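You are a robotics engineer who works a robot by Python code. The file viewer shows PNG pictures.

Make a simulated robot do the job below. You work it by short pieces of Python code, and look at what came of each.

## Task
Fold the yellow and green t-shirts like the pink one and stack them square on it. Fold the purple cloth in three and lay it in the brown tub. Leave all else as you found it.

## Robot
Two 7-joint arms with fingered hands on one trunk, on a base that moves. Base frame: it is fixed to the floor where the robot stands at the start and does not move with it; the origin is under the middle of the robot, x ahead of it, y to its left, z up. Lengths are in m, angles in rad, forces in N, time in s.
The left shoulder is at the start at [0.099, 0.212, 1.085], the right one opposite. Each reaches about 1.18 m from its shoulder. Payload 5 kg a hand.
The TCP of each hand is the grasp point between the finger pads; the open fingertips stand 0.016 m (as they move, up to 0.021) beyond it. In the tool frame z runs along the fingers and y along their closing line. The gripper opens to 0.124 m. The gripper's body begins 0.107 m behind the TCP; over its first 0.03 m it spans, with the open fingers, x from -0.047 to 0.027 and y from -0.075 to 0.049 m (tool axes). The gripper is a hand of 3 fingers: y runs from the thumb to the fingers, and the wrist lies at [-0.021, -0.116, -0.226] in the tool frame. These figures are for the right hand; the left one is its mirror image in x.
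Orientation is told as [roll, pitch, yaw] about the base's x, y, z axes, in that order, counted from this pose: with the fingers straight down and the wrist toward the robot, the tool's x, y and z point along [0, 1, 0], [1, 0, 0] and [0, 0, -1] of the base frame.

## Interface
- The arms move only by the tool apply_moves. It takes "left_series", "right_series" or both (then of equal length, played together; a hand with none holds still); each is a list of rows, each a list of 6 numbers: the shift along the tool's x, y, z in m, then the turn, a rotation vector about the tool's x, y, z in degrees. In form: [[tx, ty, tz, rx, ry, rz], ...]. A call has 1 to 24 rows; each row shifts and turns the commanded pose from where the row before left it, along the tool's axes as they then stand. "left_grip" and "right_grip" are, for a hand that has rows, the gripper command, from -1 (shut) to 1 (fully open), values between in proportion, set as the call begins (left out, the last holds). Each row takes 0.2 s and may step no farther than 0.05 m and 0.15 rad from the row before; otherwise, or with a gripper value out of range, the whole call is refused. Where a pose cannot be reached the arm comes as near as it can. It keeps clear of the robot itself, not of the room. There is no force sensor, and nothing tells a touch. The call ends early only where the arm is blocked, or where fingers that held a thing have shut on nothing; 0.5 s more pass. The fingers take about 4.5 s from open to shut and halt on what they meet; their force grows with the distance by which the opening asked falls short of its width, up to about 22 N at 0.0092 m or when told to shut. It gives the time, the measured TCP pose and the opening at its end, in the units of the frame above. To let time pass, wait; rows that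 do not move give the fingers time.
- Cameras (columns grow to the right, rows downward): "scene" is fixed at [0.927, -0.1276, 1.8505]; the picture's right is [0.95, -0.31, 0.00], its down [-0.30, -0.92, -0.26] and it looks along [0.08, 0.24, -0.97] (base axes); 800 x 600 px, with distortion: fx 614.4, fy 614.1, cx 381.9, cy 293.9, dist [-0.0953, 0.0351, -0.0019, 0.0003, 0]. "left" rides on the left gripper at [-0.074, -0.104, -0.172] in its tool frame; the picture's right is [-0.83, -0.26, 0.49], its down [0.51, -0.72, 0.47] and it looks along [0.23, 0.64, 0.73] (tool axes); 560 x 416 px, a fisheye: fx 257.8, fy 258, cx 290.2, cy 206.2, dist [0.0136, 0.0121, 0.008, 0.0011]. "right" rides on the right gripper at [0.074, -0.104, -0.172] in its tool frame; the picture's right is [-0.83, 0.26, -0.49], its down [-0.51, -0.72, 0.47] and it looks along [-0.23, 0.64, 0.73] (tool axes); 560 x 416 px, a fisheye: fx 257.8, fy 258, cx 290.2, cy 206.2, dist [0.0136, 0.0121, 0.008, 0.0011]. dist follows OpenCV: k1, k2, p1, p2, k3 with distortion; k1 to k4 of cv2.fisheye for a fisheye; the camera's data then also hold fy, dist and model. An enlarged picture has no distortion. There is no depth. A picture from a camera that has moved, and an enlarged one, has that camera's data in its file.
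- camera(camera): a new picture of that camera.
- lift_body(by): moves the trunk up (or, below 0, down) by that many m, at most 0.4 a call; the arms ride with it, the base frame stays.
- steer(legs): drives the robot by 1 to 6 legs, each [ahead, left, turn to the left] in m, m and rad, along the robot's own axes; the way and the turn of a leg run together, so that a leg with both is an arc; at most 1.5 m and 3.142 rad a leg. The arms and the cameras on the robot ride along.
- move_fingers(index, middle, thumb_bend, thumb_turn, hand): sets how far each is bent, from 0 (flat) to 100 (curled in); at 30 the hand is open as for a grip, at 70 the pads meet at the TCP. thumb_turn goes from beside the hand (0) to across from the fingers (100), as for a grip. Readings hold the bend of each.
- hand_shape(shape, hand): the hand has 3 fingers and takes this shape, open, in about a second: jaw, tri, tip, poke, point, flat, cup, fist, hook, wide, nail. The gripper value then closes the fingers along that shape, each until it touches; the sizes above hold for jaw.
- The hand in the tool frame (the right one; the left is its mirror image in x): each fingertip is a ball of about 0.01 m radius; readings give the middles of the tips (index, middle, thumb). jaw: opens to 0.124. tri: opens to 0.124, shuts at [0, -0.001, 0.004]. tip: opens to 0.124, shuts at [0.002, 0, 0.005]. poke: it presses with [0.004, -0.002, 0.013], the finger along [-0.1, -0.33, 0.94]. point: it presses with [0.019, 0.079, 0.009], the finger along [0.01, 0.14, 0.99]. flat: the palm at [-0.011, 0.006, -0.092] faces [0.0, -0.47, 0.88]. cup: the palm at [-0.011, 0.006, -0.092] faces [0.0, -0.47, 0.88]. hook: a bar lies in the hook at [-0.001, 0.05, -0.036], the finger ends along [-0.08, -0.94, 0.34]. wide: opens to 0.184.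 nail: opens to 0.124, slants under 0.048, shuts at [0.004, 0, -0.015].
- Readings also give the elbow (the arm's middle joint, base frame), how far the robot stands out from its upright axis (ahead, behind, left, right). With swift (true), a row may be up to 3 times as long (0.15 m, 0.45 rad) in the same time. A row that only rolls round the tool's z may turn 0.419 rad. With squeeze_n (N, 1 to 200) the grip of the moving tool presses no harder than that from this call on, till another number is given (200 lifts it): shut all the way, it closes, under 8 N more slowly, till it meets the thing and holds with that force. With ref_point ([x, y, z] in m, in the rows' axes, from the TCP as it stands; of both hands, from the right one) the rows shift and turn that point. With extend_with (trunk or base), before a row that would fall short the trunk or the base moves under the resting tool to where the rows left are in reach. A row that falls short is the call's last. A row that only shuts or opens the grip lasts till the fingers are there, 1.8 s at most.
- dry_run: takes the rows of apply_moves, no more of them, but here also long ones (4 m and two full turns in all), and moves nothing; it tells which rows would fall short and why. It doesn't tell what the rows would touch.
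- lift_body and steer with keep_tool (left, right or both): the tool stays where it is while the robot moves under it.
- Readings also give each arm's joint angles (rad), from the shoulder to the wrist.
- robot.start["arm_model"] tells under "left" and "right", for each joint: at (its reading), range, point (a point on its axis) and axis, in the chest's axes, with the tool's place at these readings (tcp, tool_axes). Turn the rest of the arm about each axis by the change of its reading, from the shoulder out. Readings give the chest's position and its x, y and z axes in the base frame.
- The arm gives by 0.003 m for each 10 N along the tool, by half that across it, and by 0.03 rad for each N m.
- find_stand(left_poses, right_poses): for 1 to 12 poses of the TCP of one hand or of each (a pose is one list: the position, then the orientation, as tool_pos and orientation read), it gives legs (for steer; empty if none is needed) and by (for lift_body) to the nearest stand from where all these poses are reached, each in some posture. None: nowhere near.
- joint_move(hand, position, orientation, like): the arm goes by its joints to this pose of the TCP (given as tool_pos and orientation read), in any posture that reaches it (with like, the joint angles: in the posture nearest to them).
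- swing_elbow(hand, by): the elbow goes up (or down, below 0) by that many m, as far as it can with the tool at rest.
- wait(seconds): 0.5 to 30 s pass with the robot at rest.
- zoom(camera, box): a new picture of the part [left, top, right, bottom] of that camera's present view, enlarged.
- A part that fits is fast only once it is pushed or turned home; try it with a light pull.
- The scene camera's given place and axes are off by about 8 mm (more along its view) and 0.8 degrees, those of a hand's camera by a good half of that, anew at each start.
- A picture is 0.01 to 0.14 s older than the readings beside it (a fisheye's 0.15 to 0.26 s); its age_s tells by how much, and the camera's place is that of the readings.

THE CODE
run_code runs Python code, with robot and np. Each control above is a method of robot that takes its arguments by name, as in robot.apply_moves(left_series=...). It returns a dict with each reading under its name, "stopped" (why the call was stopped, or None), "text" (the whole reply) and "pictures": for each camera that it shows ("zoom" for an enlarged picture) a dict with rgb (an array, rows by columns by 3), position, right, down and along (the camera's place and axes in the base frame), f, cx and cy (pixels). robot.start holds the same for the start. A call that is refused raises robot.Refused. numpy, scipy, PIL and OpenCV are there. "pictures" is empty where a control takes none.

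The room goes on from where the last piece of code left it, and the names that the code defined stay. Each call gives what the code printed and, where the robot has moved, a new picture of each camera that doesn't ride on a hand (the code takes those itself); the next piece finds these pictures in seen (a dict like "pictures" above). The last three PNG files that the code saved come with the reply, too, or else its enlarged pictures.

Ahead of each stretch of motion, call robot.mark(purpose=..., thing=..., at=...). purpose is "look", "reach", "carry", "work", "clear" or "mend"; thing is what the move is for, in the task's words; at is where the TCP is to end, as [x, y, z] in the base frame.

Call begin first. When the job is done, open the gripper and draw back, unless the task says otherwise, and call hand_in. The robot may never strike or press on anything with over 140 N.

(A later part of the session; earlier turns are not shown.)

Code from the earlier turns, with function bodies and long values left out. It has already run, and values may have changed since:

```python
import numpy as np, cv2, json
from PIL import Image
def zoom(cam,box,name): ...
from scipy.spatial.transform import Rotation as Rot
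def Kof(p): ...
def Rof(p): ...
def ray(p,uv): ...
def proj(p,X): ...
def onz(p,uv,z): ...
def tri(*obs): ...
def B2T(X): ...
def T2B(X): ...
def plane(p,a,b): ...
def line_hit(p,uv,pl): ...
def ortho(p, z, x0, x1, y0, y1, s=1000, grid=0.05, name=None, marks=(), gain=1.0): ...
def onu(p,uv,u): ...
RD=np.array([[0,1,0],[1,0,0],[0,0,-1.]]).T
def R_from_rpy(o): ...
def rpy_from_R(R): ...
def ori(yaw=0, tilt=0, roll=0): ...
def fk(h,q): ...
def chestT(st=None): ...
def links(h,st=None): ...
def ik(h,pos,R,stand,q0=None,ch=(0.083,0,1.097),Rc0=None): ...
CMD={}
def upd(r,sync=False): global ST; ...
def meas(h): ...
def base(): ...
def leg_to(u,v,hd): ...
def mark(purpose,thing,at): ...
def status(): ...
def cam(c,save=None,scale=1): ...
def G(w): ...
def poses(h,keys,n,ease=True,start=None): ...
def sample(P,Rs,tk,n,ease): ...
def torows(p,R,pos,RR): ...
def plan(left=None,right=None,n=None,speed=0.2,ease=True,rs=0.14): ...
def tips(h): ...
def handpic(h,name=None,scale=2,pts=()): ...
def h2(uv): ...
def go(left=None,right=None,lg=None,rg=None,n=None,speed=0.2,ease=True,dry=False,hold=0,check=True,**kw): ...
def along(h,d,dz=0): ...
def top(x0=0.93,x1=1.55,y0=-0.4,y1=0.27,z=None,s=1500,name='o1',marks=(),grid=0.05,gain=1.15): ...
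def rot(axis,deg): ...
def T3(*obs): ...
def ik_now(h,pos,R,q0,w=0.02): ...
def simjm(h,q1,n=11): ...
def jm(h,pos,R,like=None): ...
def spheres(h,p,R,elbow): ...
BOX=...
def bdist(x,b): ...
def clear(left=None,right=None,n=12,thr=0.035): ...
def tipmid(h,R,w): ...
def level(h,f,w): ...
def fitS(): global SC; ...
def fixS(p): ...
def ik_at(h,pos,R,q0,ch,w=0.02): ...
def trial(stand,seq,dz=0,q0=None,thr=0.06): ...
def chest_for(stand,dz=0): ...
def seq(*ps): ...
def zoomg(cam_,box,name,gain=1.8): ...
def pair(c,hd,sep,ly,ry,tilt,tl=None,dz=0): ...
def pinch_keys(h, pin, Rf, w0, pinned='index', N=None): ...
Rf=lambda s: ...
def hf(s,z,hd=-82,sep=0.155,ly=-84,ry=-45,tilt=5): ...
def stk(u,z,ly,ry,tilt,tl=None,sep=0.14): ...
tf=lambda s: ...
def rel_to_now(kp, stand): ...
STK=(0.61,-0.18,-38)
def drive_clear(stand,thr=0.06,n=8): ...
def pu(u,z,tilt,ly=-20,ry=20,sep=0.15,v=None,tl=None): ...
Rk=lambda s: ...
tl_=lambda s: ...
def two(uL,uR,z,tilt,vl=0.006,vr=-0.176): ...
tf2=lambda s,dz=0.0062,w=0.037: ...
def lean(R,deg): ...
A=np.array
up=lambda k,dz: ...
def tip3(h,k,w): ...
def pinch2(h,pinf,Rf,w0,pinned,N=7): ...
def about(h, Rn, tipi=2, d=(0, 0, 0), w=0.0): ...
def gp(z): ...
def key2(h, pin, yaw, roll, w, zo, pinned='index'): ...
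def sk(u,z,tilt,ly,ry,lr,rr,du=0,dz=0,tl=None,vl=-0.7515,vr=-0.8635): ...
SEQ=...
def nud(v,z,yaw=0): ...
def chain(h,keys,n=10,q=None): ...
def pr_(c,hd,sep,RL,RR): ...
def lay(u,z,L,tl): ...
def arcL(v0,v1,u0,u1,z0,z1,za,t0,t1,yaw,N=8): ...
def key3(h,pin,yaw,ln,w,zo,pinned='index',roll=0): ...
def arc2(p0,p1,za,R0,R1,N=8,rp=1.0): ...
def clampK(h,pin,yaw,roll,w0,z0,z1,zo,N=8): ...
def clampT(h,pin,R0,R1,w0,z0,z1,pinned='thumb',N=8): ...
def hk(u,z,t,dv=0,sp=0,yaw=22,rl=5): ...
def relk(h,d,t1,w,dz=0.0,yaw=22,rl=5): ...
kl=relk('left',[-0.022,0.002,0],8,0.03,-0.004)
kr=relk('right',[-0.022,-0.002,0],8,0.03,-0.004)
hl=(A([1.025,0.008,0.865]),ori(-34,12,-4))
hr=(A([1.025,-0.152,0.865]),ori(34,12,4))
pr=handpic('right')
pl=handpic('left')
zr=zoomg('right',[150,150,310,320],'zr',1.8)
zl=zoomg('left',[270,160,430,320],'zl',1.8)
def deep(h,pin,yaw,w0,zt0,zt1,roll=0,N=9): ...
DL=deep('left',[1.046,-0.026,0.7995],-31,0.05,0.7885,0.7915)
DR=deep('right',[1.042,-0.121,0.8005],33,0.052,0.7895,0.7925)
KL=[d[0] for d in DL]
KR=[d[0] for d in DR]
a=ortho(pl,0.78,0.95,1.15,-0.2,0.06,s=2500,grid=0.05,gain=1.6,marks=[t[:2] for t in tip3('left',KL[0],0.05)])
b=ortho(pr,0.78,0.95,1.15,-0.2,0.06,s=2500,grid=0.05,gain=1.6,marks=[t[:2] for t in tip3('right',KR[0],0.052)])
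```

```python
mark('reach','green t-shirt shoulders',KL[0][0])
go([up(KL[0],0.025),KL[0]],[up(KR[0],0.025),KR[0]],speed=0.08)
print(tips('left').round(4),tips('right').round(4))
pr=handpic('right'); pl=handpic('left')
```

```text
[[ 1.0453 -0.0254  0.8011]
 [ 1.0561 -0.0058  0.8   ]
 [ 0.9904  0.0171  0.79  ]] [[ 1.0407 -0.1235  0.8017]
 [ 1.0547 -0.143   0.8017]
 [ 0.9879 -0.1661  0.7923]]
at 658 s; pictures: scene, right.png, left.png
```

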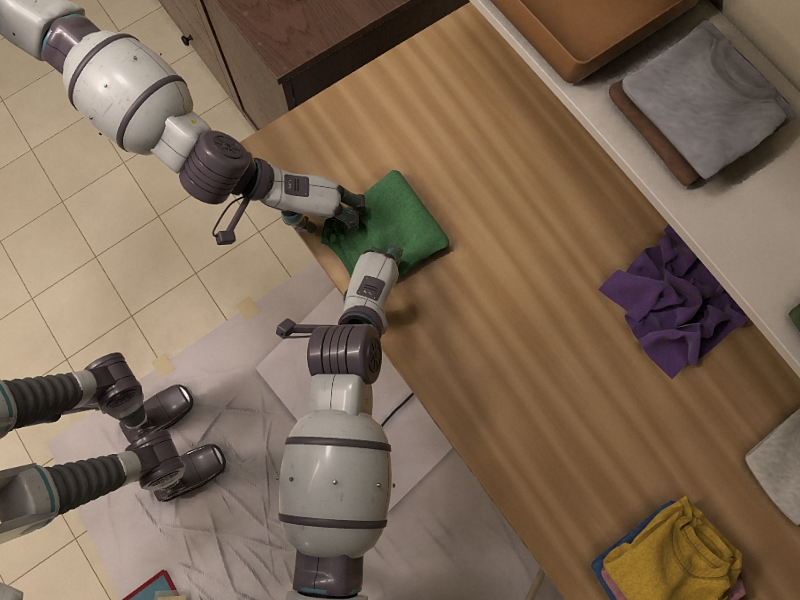

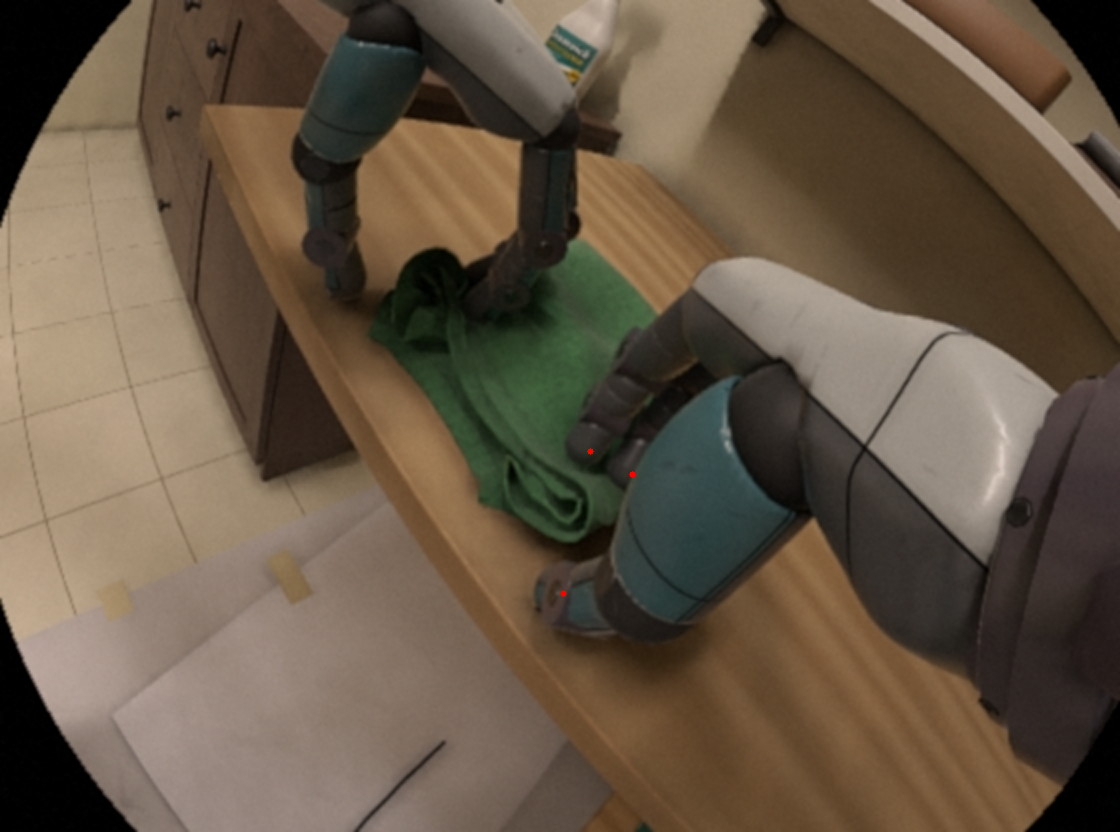

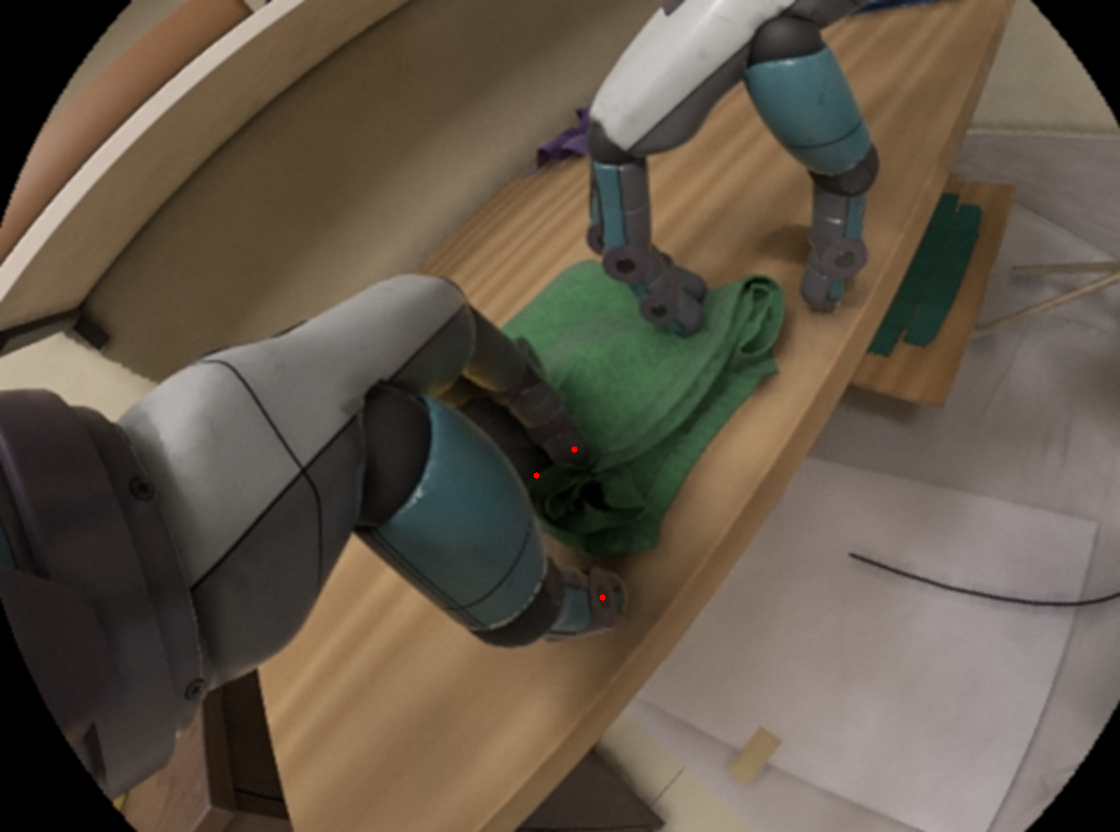

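```python
DL=deep('left',[1.046,-0.026,0.7995],-31,0.05,0.7885,0.7905); DR=deep('right',[1.042,-0.121,0.8005],33,0.052,0.7895,0.791)
KL=[d[0] for d in DL]; KR=[d[0] for d in DR]; print(DL[-1][1],DR[-1][1])
clear([KL[-1]],[KR[-1]],thr=0.05)
go(KL[1:],KR[1:],lg=-1,rg=-1,n=10,ease=False,hold=3)
status(); print(tips('left').round(4),tips('right').round(4))
kl=(CMD['left'][0]+A([0.004,0.002,0.04]),ori(-29,22,-2)); kr=(CMD['right'][0]+A([0.006,-0.002,0.04]),ori(30,22,2))
mark('carry','green t-shirt',A([1.18,-0.82,0.87]))
go([kl],[kr],speed=0.06)
status()
pr=handpic('right'); pl=handpic('left')
```

```text
30.125497254682152 31.73747579337825
left end q [ 1.04  0.81 -1.4   1.93 -0.34 -0.65  1.41] elbow [0.69 0.5  1.05]
right end q [ 0.63  0.79 -0.84  1.89  0.23 -0.35  0.56] elbow [ 0.53 -0.55  0.99]
clear N 12 {('left', 'thumbbase', 'table'): (0.037, 11), ('right', 'thumbbase', 'table'): (0.036, 11)}
t 660.8 base [ 0.384 -0.017 -2.865] chest [ 0.4092 -0.0168  1.3262]
left tcp [ 1.0393 -0.0127  0.7996] err [-0.0019 -0.0001  0.001 ] rot err [ 0.001  0.002 -0.006] w 0.0 elbow [0.69 0.5  1.05] q [ 1.04  0.81 -1.4   1.94 -0.34 -0.65  1.4 ] bend [70.0, 71.0, 69.0, 100.0]
right tcp [ 1.0368 -0.1326  0.8024] err [-0.0008  0.002   0.0031] rot err [0.003 0.003 0.001] w 0.0 elbow [ 0.53 -0.56  0.99] q [ 0.64  0.79 -0.84  1.9   0.23 -0.36  0.56] bend [67.0, 71.0, 70.0, 100.0]
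[[ 1.0325 -0.0277  0.7957]
 [ 1.0515 -0.0026  0.7982]
 [ 1.0308 -0.0071  0.7898]] [[ 1.04   -0.1257  0.8007]
 [ 1.0518 -0.1419  0.8009]
 [ 1.0307 -0.1389  0.7921]]
t 662.4 base [ 0.384 -0.017 -2.865] chest [ 0.4101 -0.0171  1.3263]
left tcp [ 1.0444 -0.0111  0.8388] err [-0.0008 -0.0005  0.0002] rot err [-0.002 -0.003 -0.001] w 0.0 elbow [0.73 0.51 1.1 ] q [ 1.22  0.83 -1.49  2.    0.   -0.75  1.28] bend [70.0, 71.0, 69.0, 100.0]
right tcp [ 1.0443 -0.1362  0.8401] err [0.0006 0.0003 0.0008] rot err [ 0.002 -0.007 -0.002] w 0.0 elbow [ 0.58 -0.57  1.03] q [ 0.81  0.83 -0.94  1.97  0.4  -0.61  0.58] bend [68.0, 71.0, 70.0, 100.0]
at 662 s; pictures: scene, right.png, left.png
```

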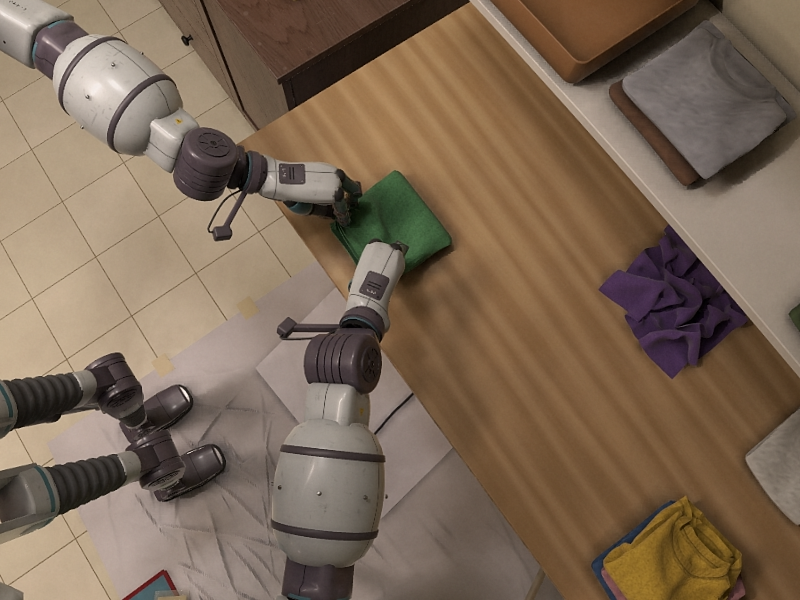

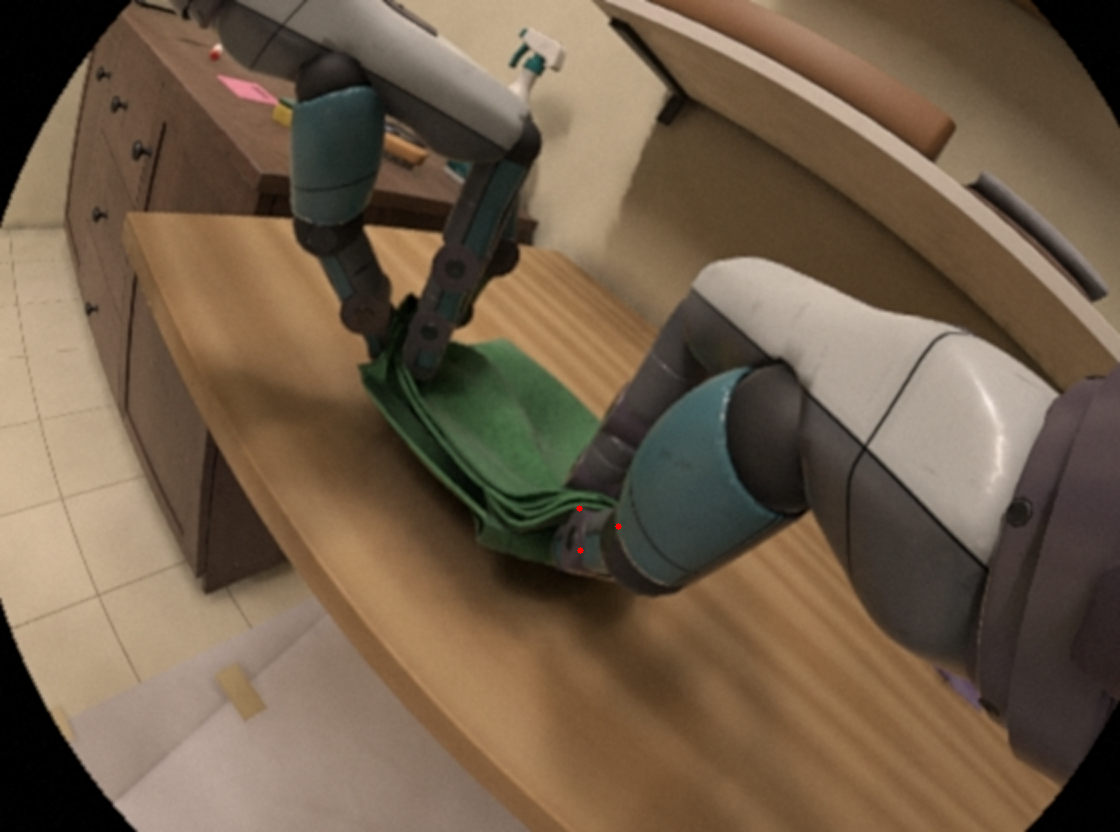

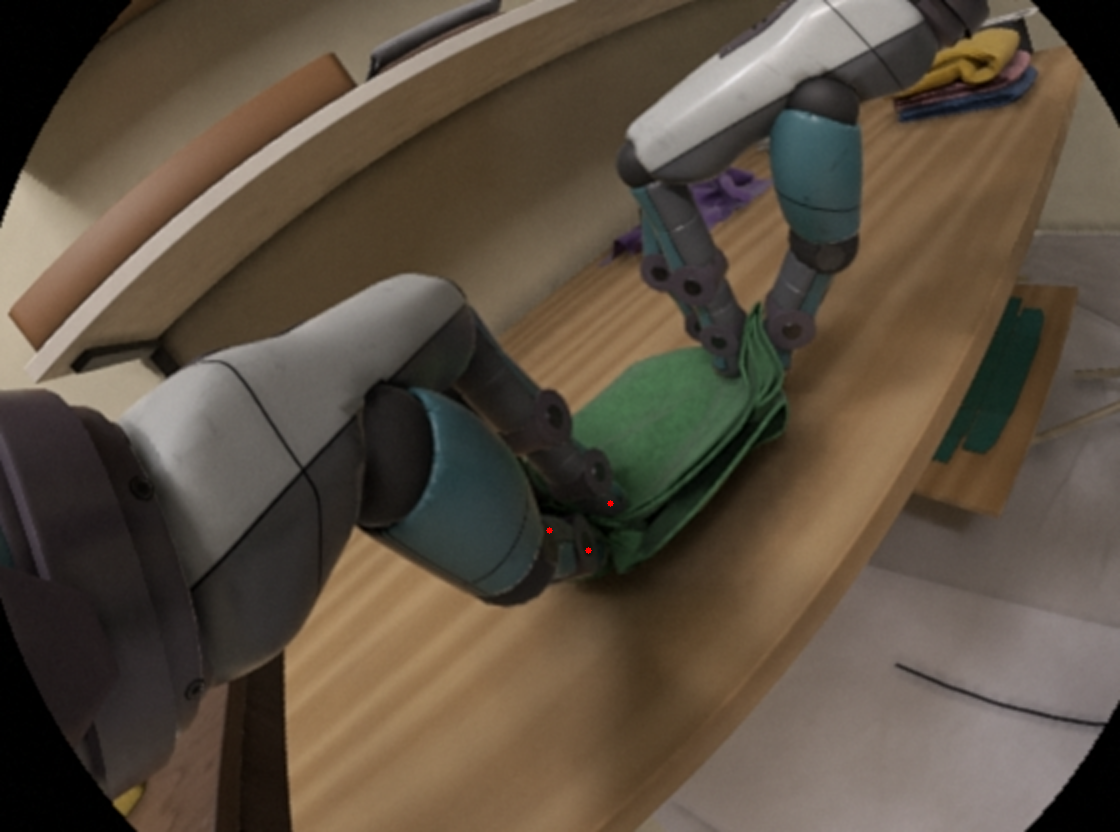

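```python
zr=zoomg('right',[160,130,260,230],'zr',2.4); zl=zoomg('left',[330,135,430,235],'zl',2.0); zr2=zoomg('right',[220,210,330,310],'zr2',2.0)
```

```text
at 662 s; pictures: zr.png, zl.png, zr2.png
```

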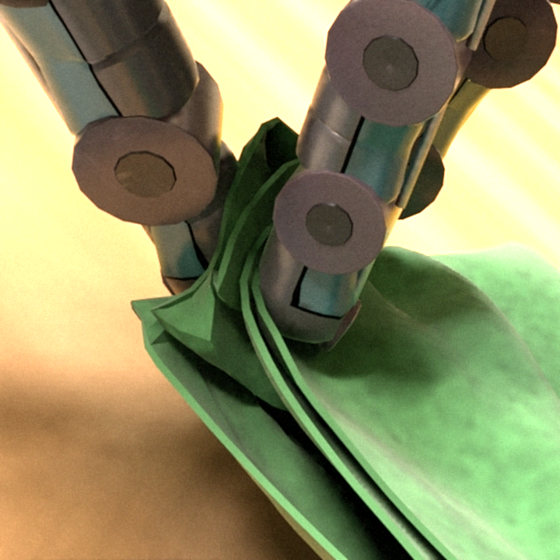

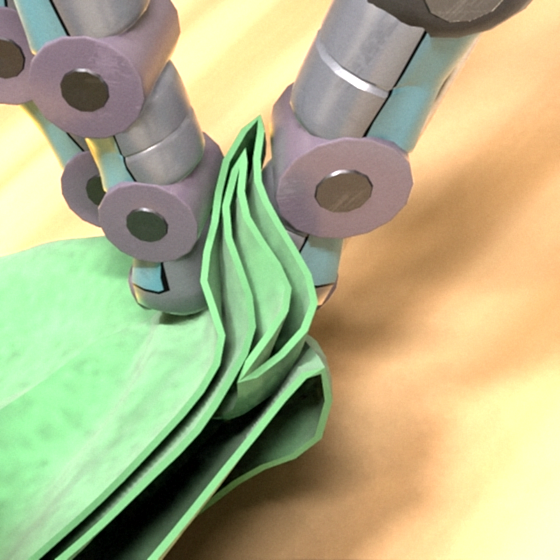

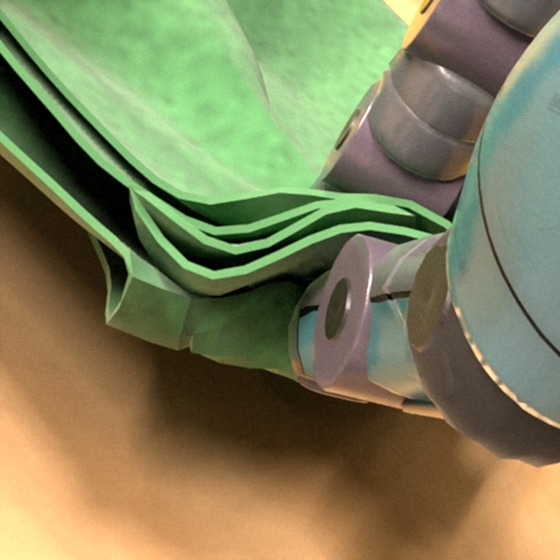

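```python
def eul(R):
    e=Rot.from_matrix(R@RD.T).as_euler('ZYX',degrees=True); return (round(e[0],1),round(-e[1],1),round(e[2],1))
for s in SEQ: print([eul(k[1]) for k in s])
print(BOX)
VL,VR=-0.757,-0.881
def sk2(u,z,tilt,ly,ry,lr,rr,du=0.003,dz=0): return sk(u,z,tilt,ly,ry,lr,rr,du=du,dz=dz,vl=VL,vr=VR)
SQ=[sk2(1.02,1.015,6,-26,4,-14,4),sk2(1.06,0.965,0,-24,12,-15,5),sk2(1.115,0.92,-8,-22,18,-17,6),sk2(1.16,0.885,-16,-20,24,-18,7),sk2(1.185,0.865,-22,-18,26,-19,7)]
trial(STK,SQ);
C0=rel_to_now(SQ[0],STK); print([(c[0].round(3),eul(c[1])) for c in C0])
```

```text
[(np.float64(-26.0), np.float64(6.0), np.float64(-14.0)), (np.float64(2.0), np.float64(6.0), np.float64(4.0))]
[(np.float64(-24.0), np.float64(-0.0), np.float64(-15.0)), (np.float64(8.0), np.float64(-0.0), np.float64(4.0))]
[(np.float64(-22.0), np.float64(-8.0), np.float64(-16.0)), (np.float64(16.0), np.float64(-8.0), np.float64(5.0))]
[(np.float64(-20.0), np.float64(-16.0), np.float64(-18.0)), (np.float64(22.0), np.float64(-16.0), np.float64(6.0))]
[(np.float64(-18.0), np.float64(-22.0), np.float64(-19.0)), (np.float64(26.0), np.float64(-22.0), np.float64(7.0))]
{'shelf': ([1.338, -2, 1.09], [1.6, 0.25, 1.112]), 'table': ([0.962, -1.08, 0.73], [1.6, 0.25, 0.772]), 'wall': ([1.59, -3, 0], [2, 3, 3]), 'dresser': ([1.08, 0.3, 0], [1.6, 1.3, 0.81]), 'pole': ([0.775, -1.013, 0], [0.795, -0.993, 2.2]), 'chair': ([0.15, -0.95, 0], [0.62, -0.45, 0.82]), 'printer': ([1.04, -1.08, 0.77], [1.2, -0.95, 0.87]), 'tub': ([1.345, -0.15, 1.11], [1.58, 0.24, 1.162]), 'shelfstack': ([1.37, -0.37, 1.11], [1.58, -0.16, 1.16]), 'upper': ([1.31, -2, 1.47], [1.6, 0.3, 1.52])}
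stand (0.61, -0.18, -38) 0
0  | l e0.000 q2 0.18 q4 1.83 q6 -1.69 elb [ 1.14 -0.26  1.1 ] {} | r e0.001 q2 0.94 q4 1.67 q6 -1.12 elb [ 0.47 -0.81  1.13] {'pole': (0.043, 'fore0')} (0.054, 'cam', 'cam')
1  | l e0.000 q2 0.22 q4 1.74 q6 -1.58 elb [ 1.14 -0.23  1.08] {} | r e0.000 q2 0.80 q4 1.46 q6 -1.23 elb [ 0.54 -0.81  1.11] {'pole': (0.033, 'fore1')} (0.063, 'cam', 'cam')
2  | l e0.000 q2 0.25 q4 1.59 q6 -1.46 elb [ 1.14 -0.21  1.07] {} | r e0.000 q2 0.62 q4 1.19 q6 -1.33 elb [ 0.64 -0.79  1.12] {'pole': (0.059, 'fore2')} (0.062, 'cam', 'cam')
3  | l e0.000 q2 0.25 q4 1.43 q6 -1.38 elb [ 1.14 -0.21  1.06] {} | r e0.000 q2 0.43 q4 0.88 q6 -1.41 elb [ 0.73 -0.76  1.14] {} (0.055, 'cam', 'cam')
4  | l e0.000 q2 0.24 q4 1.30 q6 -1.35 elb [ 1.14 -0.22  1.06] {} | r e0.000 q2 0.29 q4 0.63 q6 -1.42 elb [ 0.79 -0.73  1.16] {} (0.044, 'cam', 'cam')
[(array([ 1.054, -0.251,  1.015]), (np.float64(9.1), np.float64(6.0), np.float64(-14.0))), (array([ 1.123, -0.354,  1.015]), (np.float64(39.1), np.float64(6.0), np.float64(4.0)))]
at 662 s; pictures: none, as the robot has not moved
```

```python
SQ=[sk2(1.02,1.015,6,-26,0,-14,2),sk2(1.06,0.965,0,-24,4,-15,2),sk2(1.115,0.92,-8,-22,14,-17,4),sk2(1.16,0.885,-16,-20,22,-18,6),sk2(1.185,0.865,-22,-18,26,-19,7)]
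trial(STK,SQ); C0=rel_to_now(SQ[0],STK)
kl=[(A([1.07,-0.011,0.89]),ori(-26,15,-4)),(A([1.10,-0.012,0.945]),ori(-24,8,-6))]
kr=[(A([1.069,-0.136,0.89]),ori(27,15,3)),(A([1.099,-0.137,0.945]),ori(26,8,4))]
clear(kl,kr,thr=0.04)
go(kl,kr,speed=0.08)
status()
pr=handpic('right'); pl=handpic('left')
```

```text
stand (0.61, -0.18, -38) 0
0  | l e0.000 q2 0.18 q4 1.83 q6 -1.69 elb [ 1.14 -0.26  1.1 ] {} | r e0.001 q2 0.97 q4 1.72 q6 -1.06 elb [ 0.46 -0.81  1.14] {'pole': (0.056, 'fore0')} (0.039, 'cam', 'cam')
1  | l e0.000 q2 0.22 q4 1.74 q6 -1.58 elb [ 1.14 -0.23  1.08] {} | r e0.000 q2 0.84 q4 1.56 q6 -1.14 elb [ 0.52 -0.81  1.12] {'pole': (0.048, 'fore1')} (0.038, 'cam', 'cam')
2  | l e0.000 q2 0.25 q4 1.59 q6 -1.46 elb [ 1.14 -0.21  1.07] {} | r e0.000 q2 0.65 q4 1.25 q6 -1.28 elb [ 0.62 -0.8   1.12] {'pole': (0.059, 'fore2')} (0.051, 'cam', 'cam')
3  | l e0.000 q2 0.25 q4 1.43 q6 -1.38 elb [ 1.14 -0.21  1.06] {} | r e0.000 q2 0.45 q4 0.91 q6 -1.38 elb [ 0.72 -0.77  1.14] {} (0.05, 'cam', 'cam')
4  | l e0.000 q2 0.24 q4 1.30 q6 -1.35 elb [ 1.14 -0.22  1.06] {} | r e0.000 q2 0.29 q4 0.63 q6 -1.42 elb [ 0.79 -0.73  1.16] {} (0.044, 'cam', 'cam')
left end q [ 1.55  0.78 -1.52  1.94  0.68 -0.91  1.06] elbow [0.8  0.49 1.2 ]
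right end q [ 1.14  0.76 -0.97  1.91  0.79 -1.02  0.51] elbow [ 0.68 -0.55  1.08]
clear N 12 {}
t 665.1 base [ 0.384 -0.017 -2.865] chest [ 0.4102 -0.0172  1.3262]
left tcp [ 1.1002 -0.0115  0.944 ] err [ 0.0002  0.0005 -0.001 ] rot err [-0.004 -0.002 -0.005] w 0.0 elbow [0.8  0.49 1.2 ] q [ 1.55  0.78 -1.51  1.94  0.68 -0.9   1.05] bend [71.0, 71.0, 69.0, 100.0]
right tcp [ 1.0992 -0.1367  0.9449] err [ 0.0002  0.0003 -0.0001] rot err [-0.001  0.002 -0.005] w 0.0 elbow [ 0.68 -0.55  1.09] q [ 1.15  0.76 -0.98  1.91  0.79 -1.02  0.52] bend [69.0, 71.0, 70.0, 100.0]
at 665 s; pictures: scene, right.png, left.png
```

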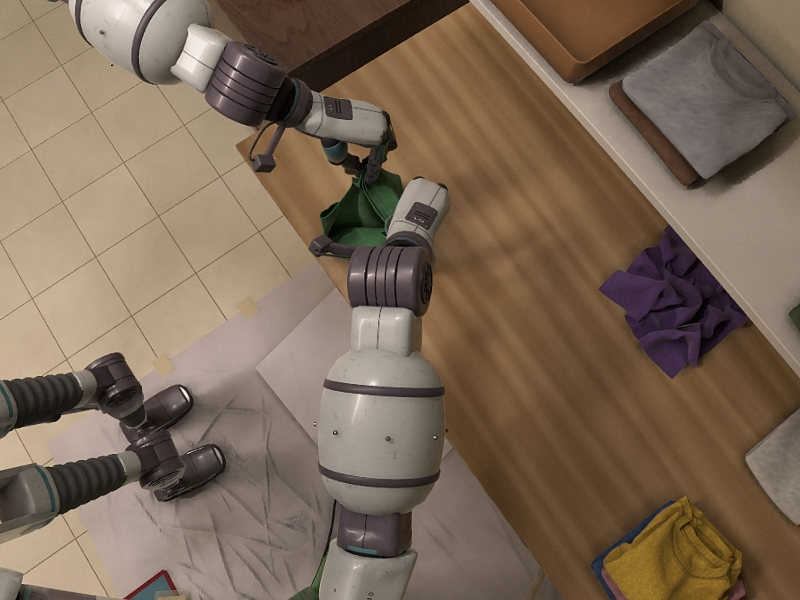

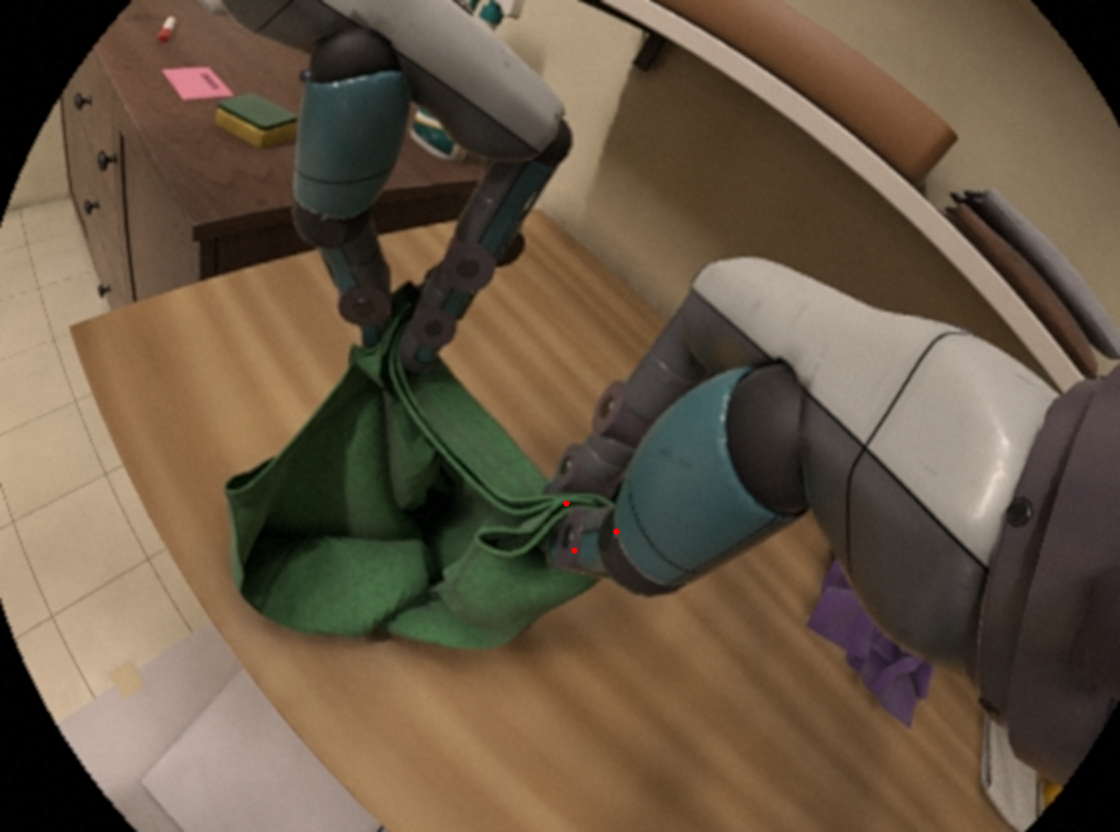

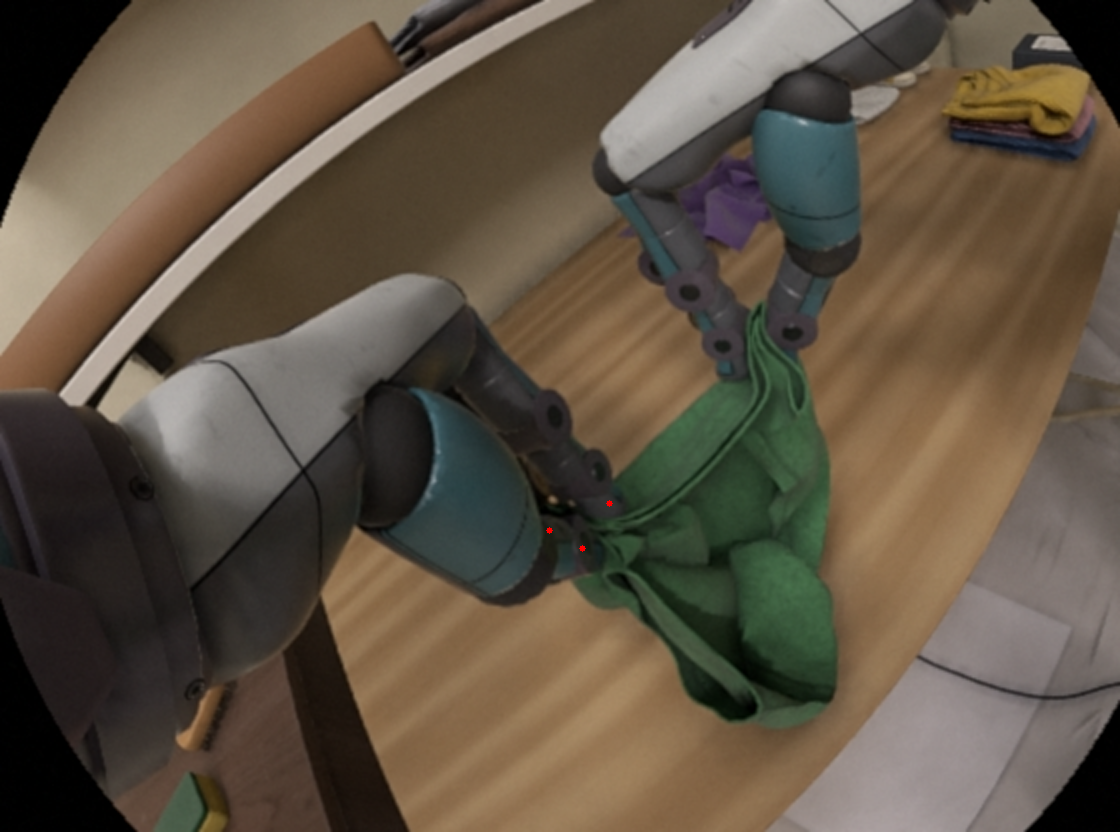

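```python
zr=zoomg('right',[100,130,320,340],'zr',1.8); zl=zoomg('left',[260,150,460,380],'zl',1.8)
zs=zoomg('scene',[300,150,420,270],'zs',1.8)
```

```text
at 665 s; pictures: zr.png, zl.png, zs.png
```

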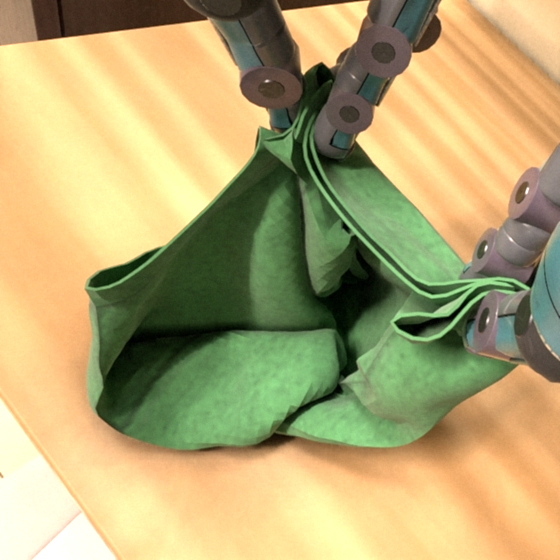

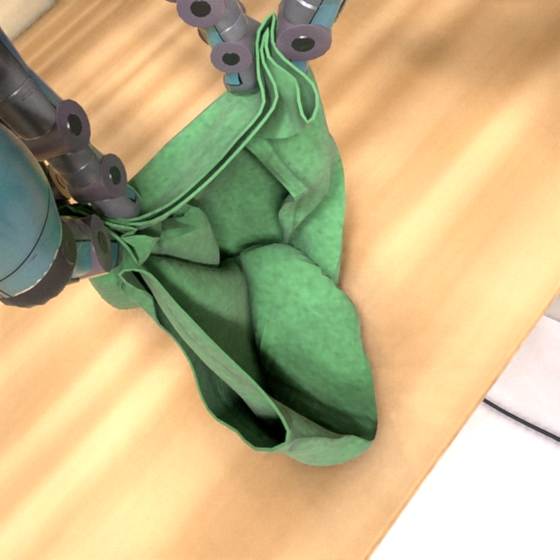

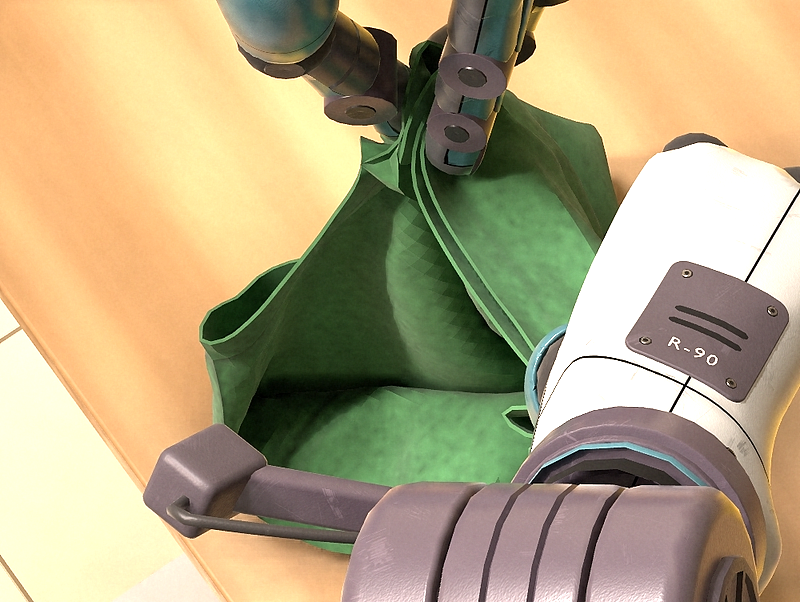

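```python
print('R collar tip',T3((zr,(87,288)),(zl,(288,449))))
print('R shoulder',T3((zr,(98,415)),(zl,(375,437))))
print('L collar tip',T3((zr,(260,128)),(zl,(120,272))))
print('armpit',T3((zr,(277,433)),(zl,(338,288))))
for uv in [(420,440),(350,447),(200,448)]: print(uv,B2T(onz(zr,uv,0.79)))
for uv in [(345,210),(335,150),(376,400)]: print(uv,B2T(onz(zl,uv,0.79)))
p=top(0.93,1.3,-0.25,0.12,z=0.79,s=2200,name='o1',gain=1.3)
b=ortho(pr,0.785,0.93,1.3,-0.25,0.12,s=2000,grid=0.05,gain=1.6,name='or')
```

```text
R collar tip (array([ 1.0082, -0.0048,  0.8521]), [0.0013, 0.0013])
R shoulder (array([ 0.9937, -0.0398,  0.7941]), [0.0025, 0.0025])
L collar tip (array([ 1.0802, -0.0044,  0.9266]), [0.0014, 0.0014])
armpit (array([ 1.0567, -0.0988,  0.7668]), [0.0028, 0.0028])
(420, 440) [[ 1.106  -0.1616  0.79  ]]
(350, 447) [[ 1.0719 -0.1348  0.79  ]]
(200, 448) [[ 1.0159 -0.0823  0.79  ]]
(345, 210) [[ 1.0802 -0.14    0.79  ]]
(335, 150) [[ 1.1134 -0.1776  0.79  ]]
(376, 400) [[ 1.0055 -0.055   0.79  ]]
at 665 s; pictures: o1.png, or.png
```

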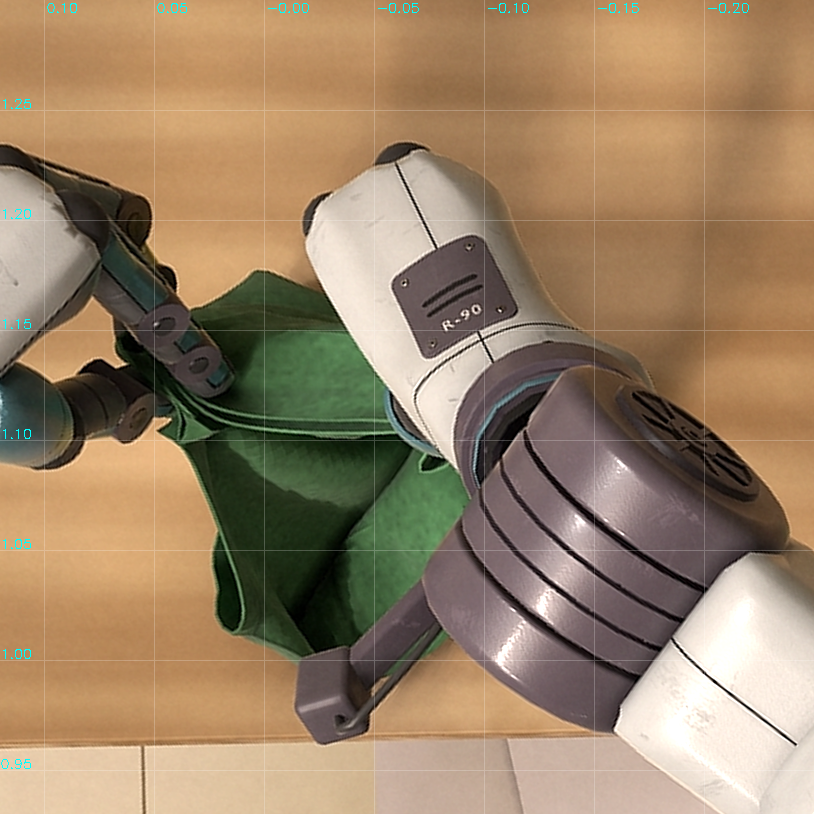

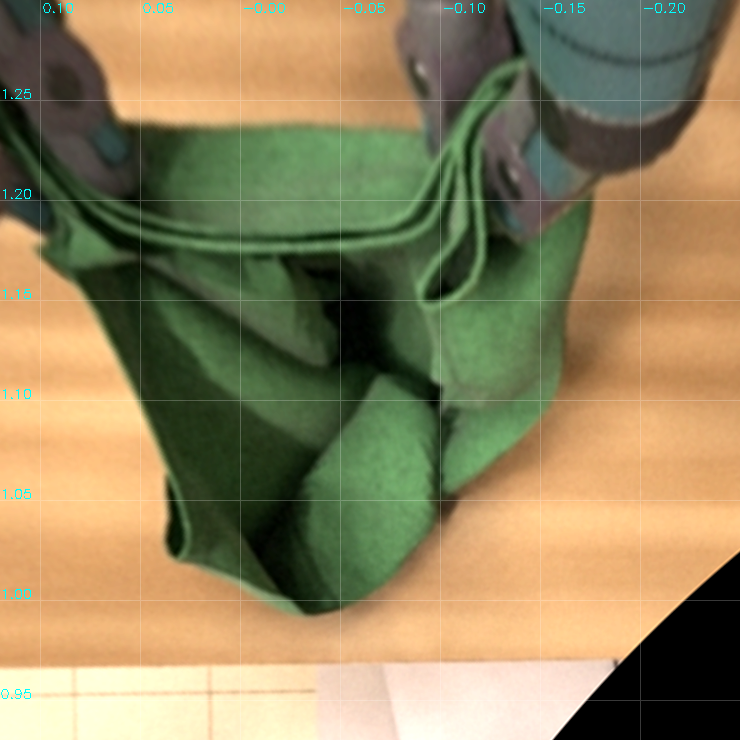

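```python
def gk(u,z,dv,t,du=0.0,yaw=27,rl=3):
    return (A([u+0.001+du,-0.011+dv,z]),ori(-yaw,t,-rl)),(A([u,-0.136+dv,z]),ori(yaw,t,rl))
P=[gk(1.092,0.918,0.025,11),gk(1.078,0.885,0.06,15)]
kl,kr=[p[0] for p in P],[p[1] for p in P]
P2=[gk(1.06,0.85,0.095,19),gk(1.047,0.82,0.12,22)]
clear(kl+[p[0] for p in P2],kr+[p[1] for p in P2],thr=0.04)
mark('mend','green t-shirt',P2[-1][0][0])
go(kl,kr,speed=0.07)
pr=handpic('right'); pl=handpic('left')
```

```text
left end q [ 1.12  1.03 -1.41  1.98 -0.01 -0.55  1.28] elbow [0.66 0.57 1.13]
right end q [ 0.81  0.59 -0.99  1.92  0.18 -0.77  0.71] elbow [ 0.62 -0.48  0.96]
clear N 12 {}
at 668 s; pictures: scene, right.png, left.png
```

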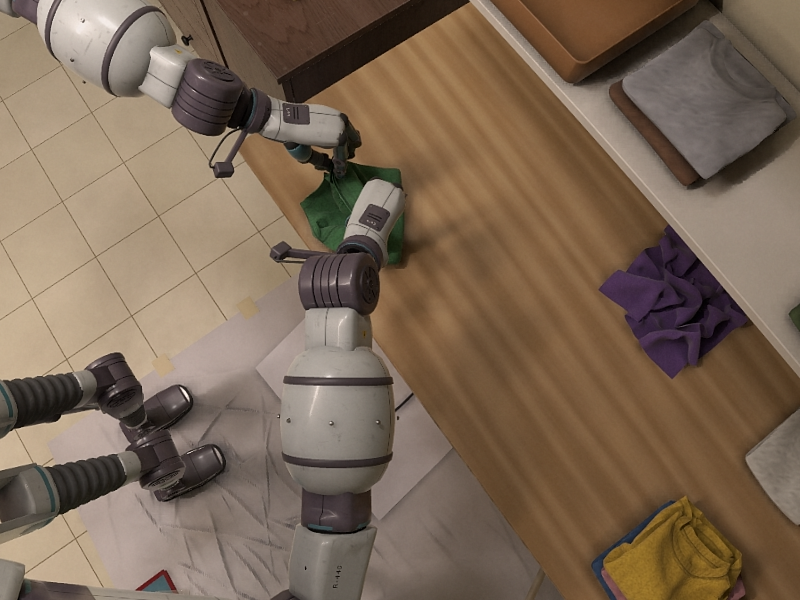

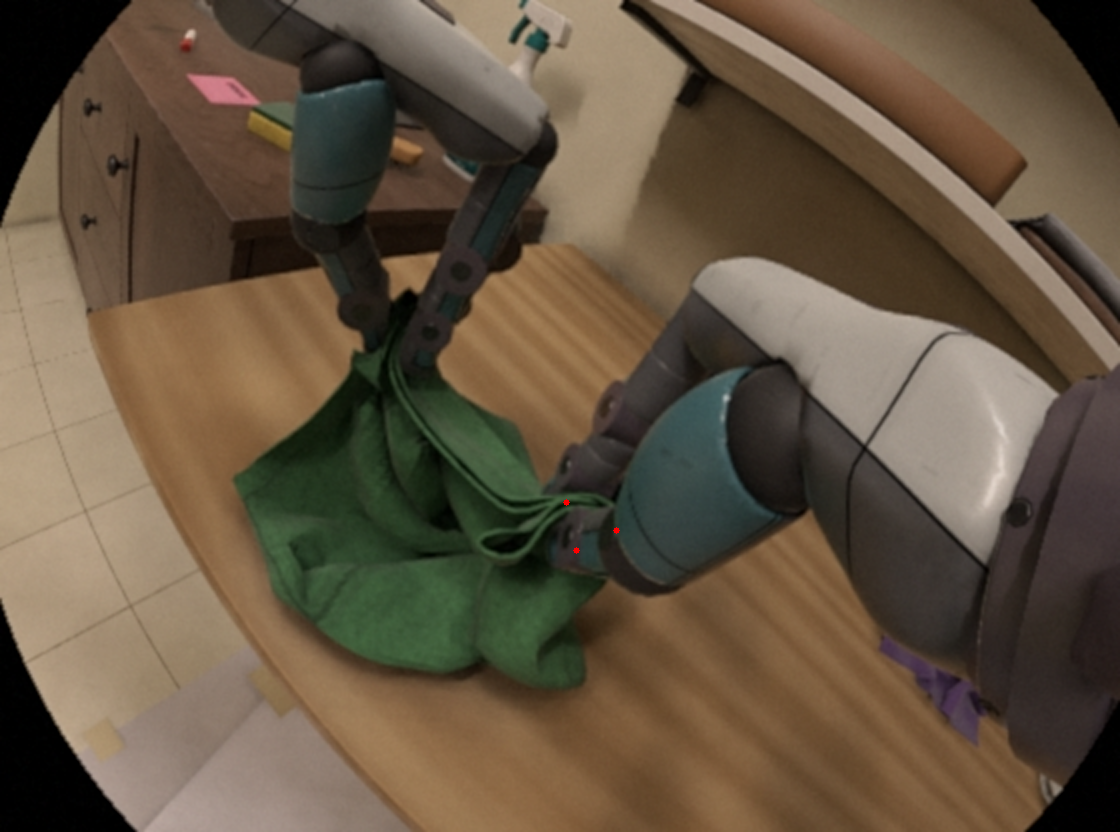

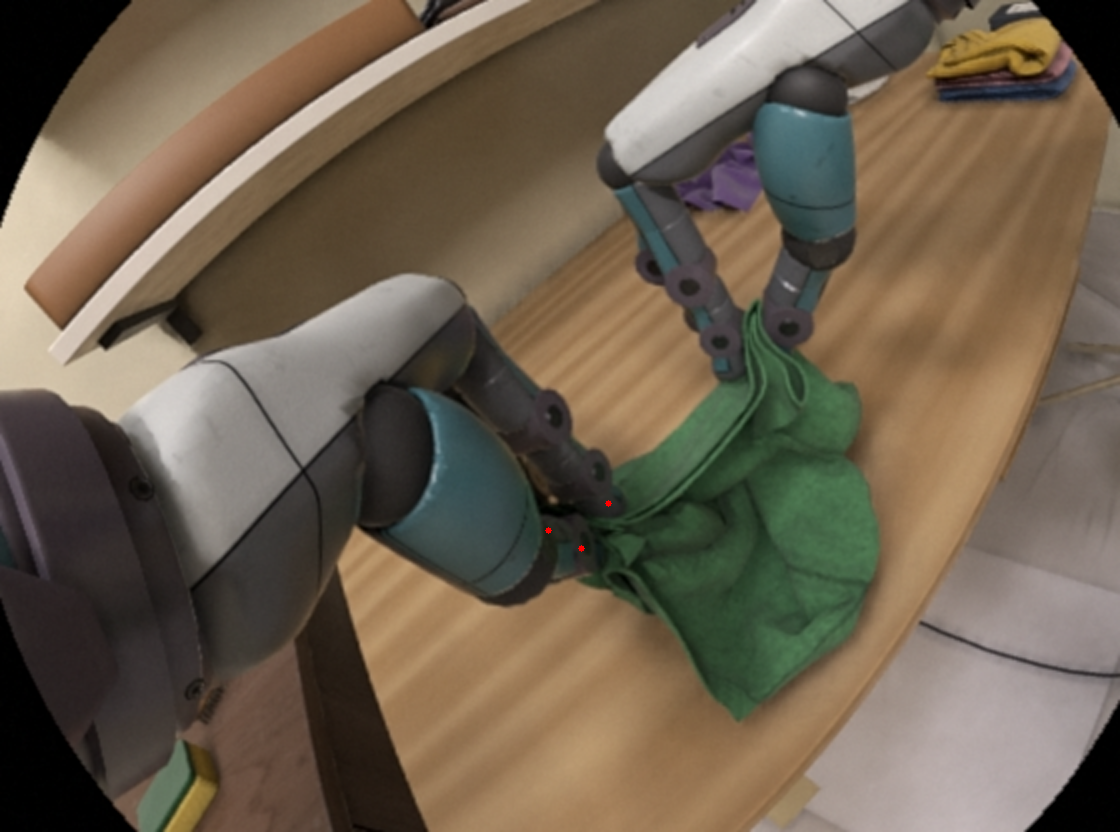

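```python
a=ortho(pl,0.785,0.93,1.23,-0.2,0.12,s=2000,grid=0.05,gain=1.6)
b=ortho(pr,0.785,0.93,1.23,-0.2,0.12,s=2000,grid=0.05,gain=1.6)
Image.fromarray(np.concatenate([a,b],1)).save('o2.png')
zr=zoomg('right',[100,150,320,360],'zr',1.8)
p=top(0.93,1.3,-0.22,0.15,z=0.785,s=2200,name='o1',gain=1.4)
```

```text
at 668 s; pictures: o2.png, zr.png, o1.png
```

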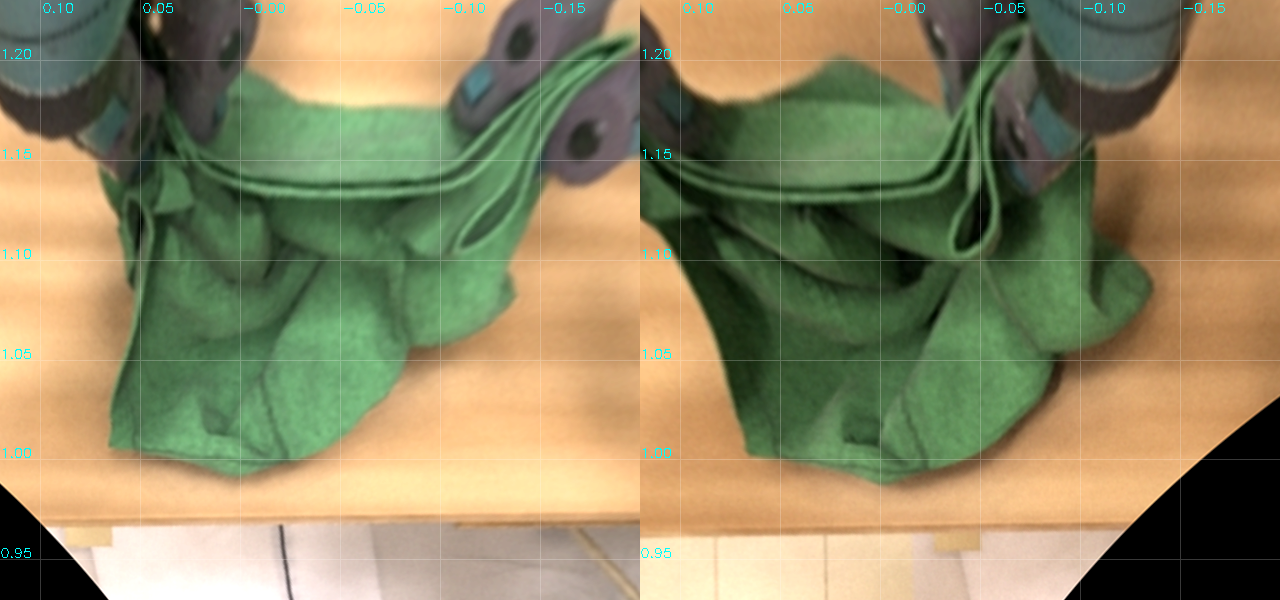

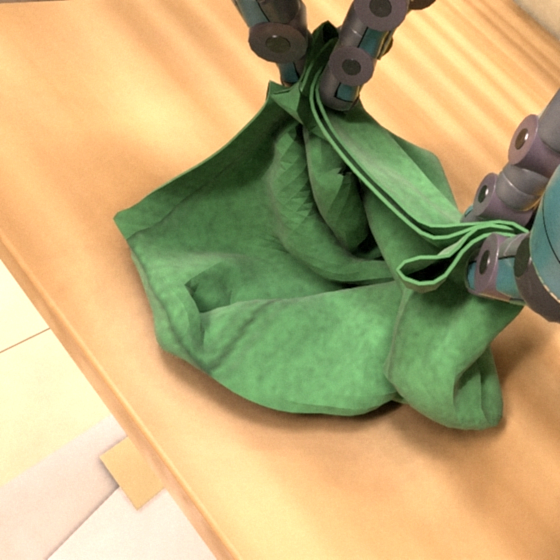

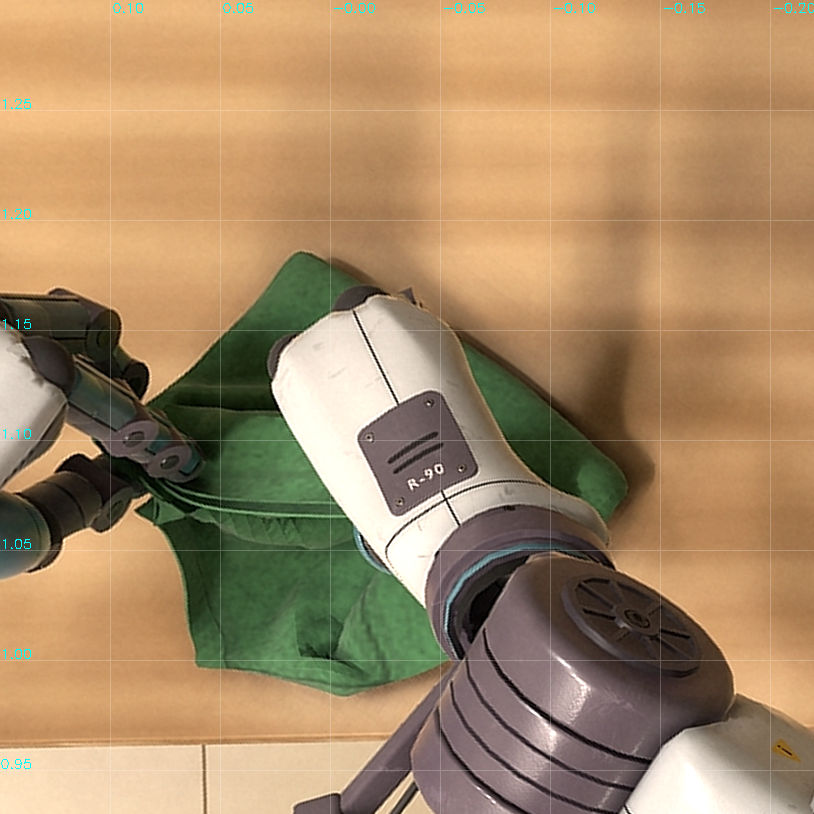

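```python
kl=[(A([1.078,0.09,0.85]),ori(-40,20,-3)),(A([1.076,0.122,0.806]),ori(-52,24,-2))]
kr=[(A([1.062,-0.031,0.862]),ori(17,15,3)),(A([1.045,0.008,0.84]),ori(8,14,4))]
clear(kl,kr,thr=0.05); print(go(kl,kr,dry=True))
print(tip3('left',kl[-1],0))
```

```text
left end q [ 1.51  1.   -1.84  1.73  0.43  0.05  0.82] elbow [0.72 0.57 1.2 ]
right end q [ 0.84  0.44 -0.99  1.95  0.03 -1.22  0.95] elbow [ 0.65 -0.42  0.94]
clear N 12 {}
N 4 ['every row is in reach']
True
[[1.0755 0.1077 0.806 ]
 [1.0955 0.1228 0.805 ]
 [1.0712 0.128  0.7986]]
at 668 s; pictures: scene
```

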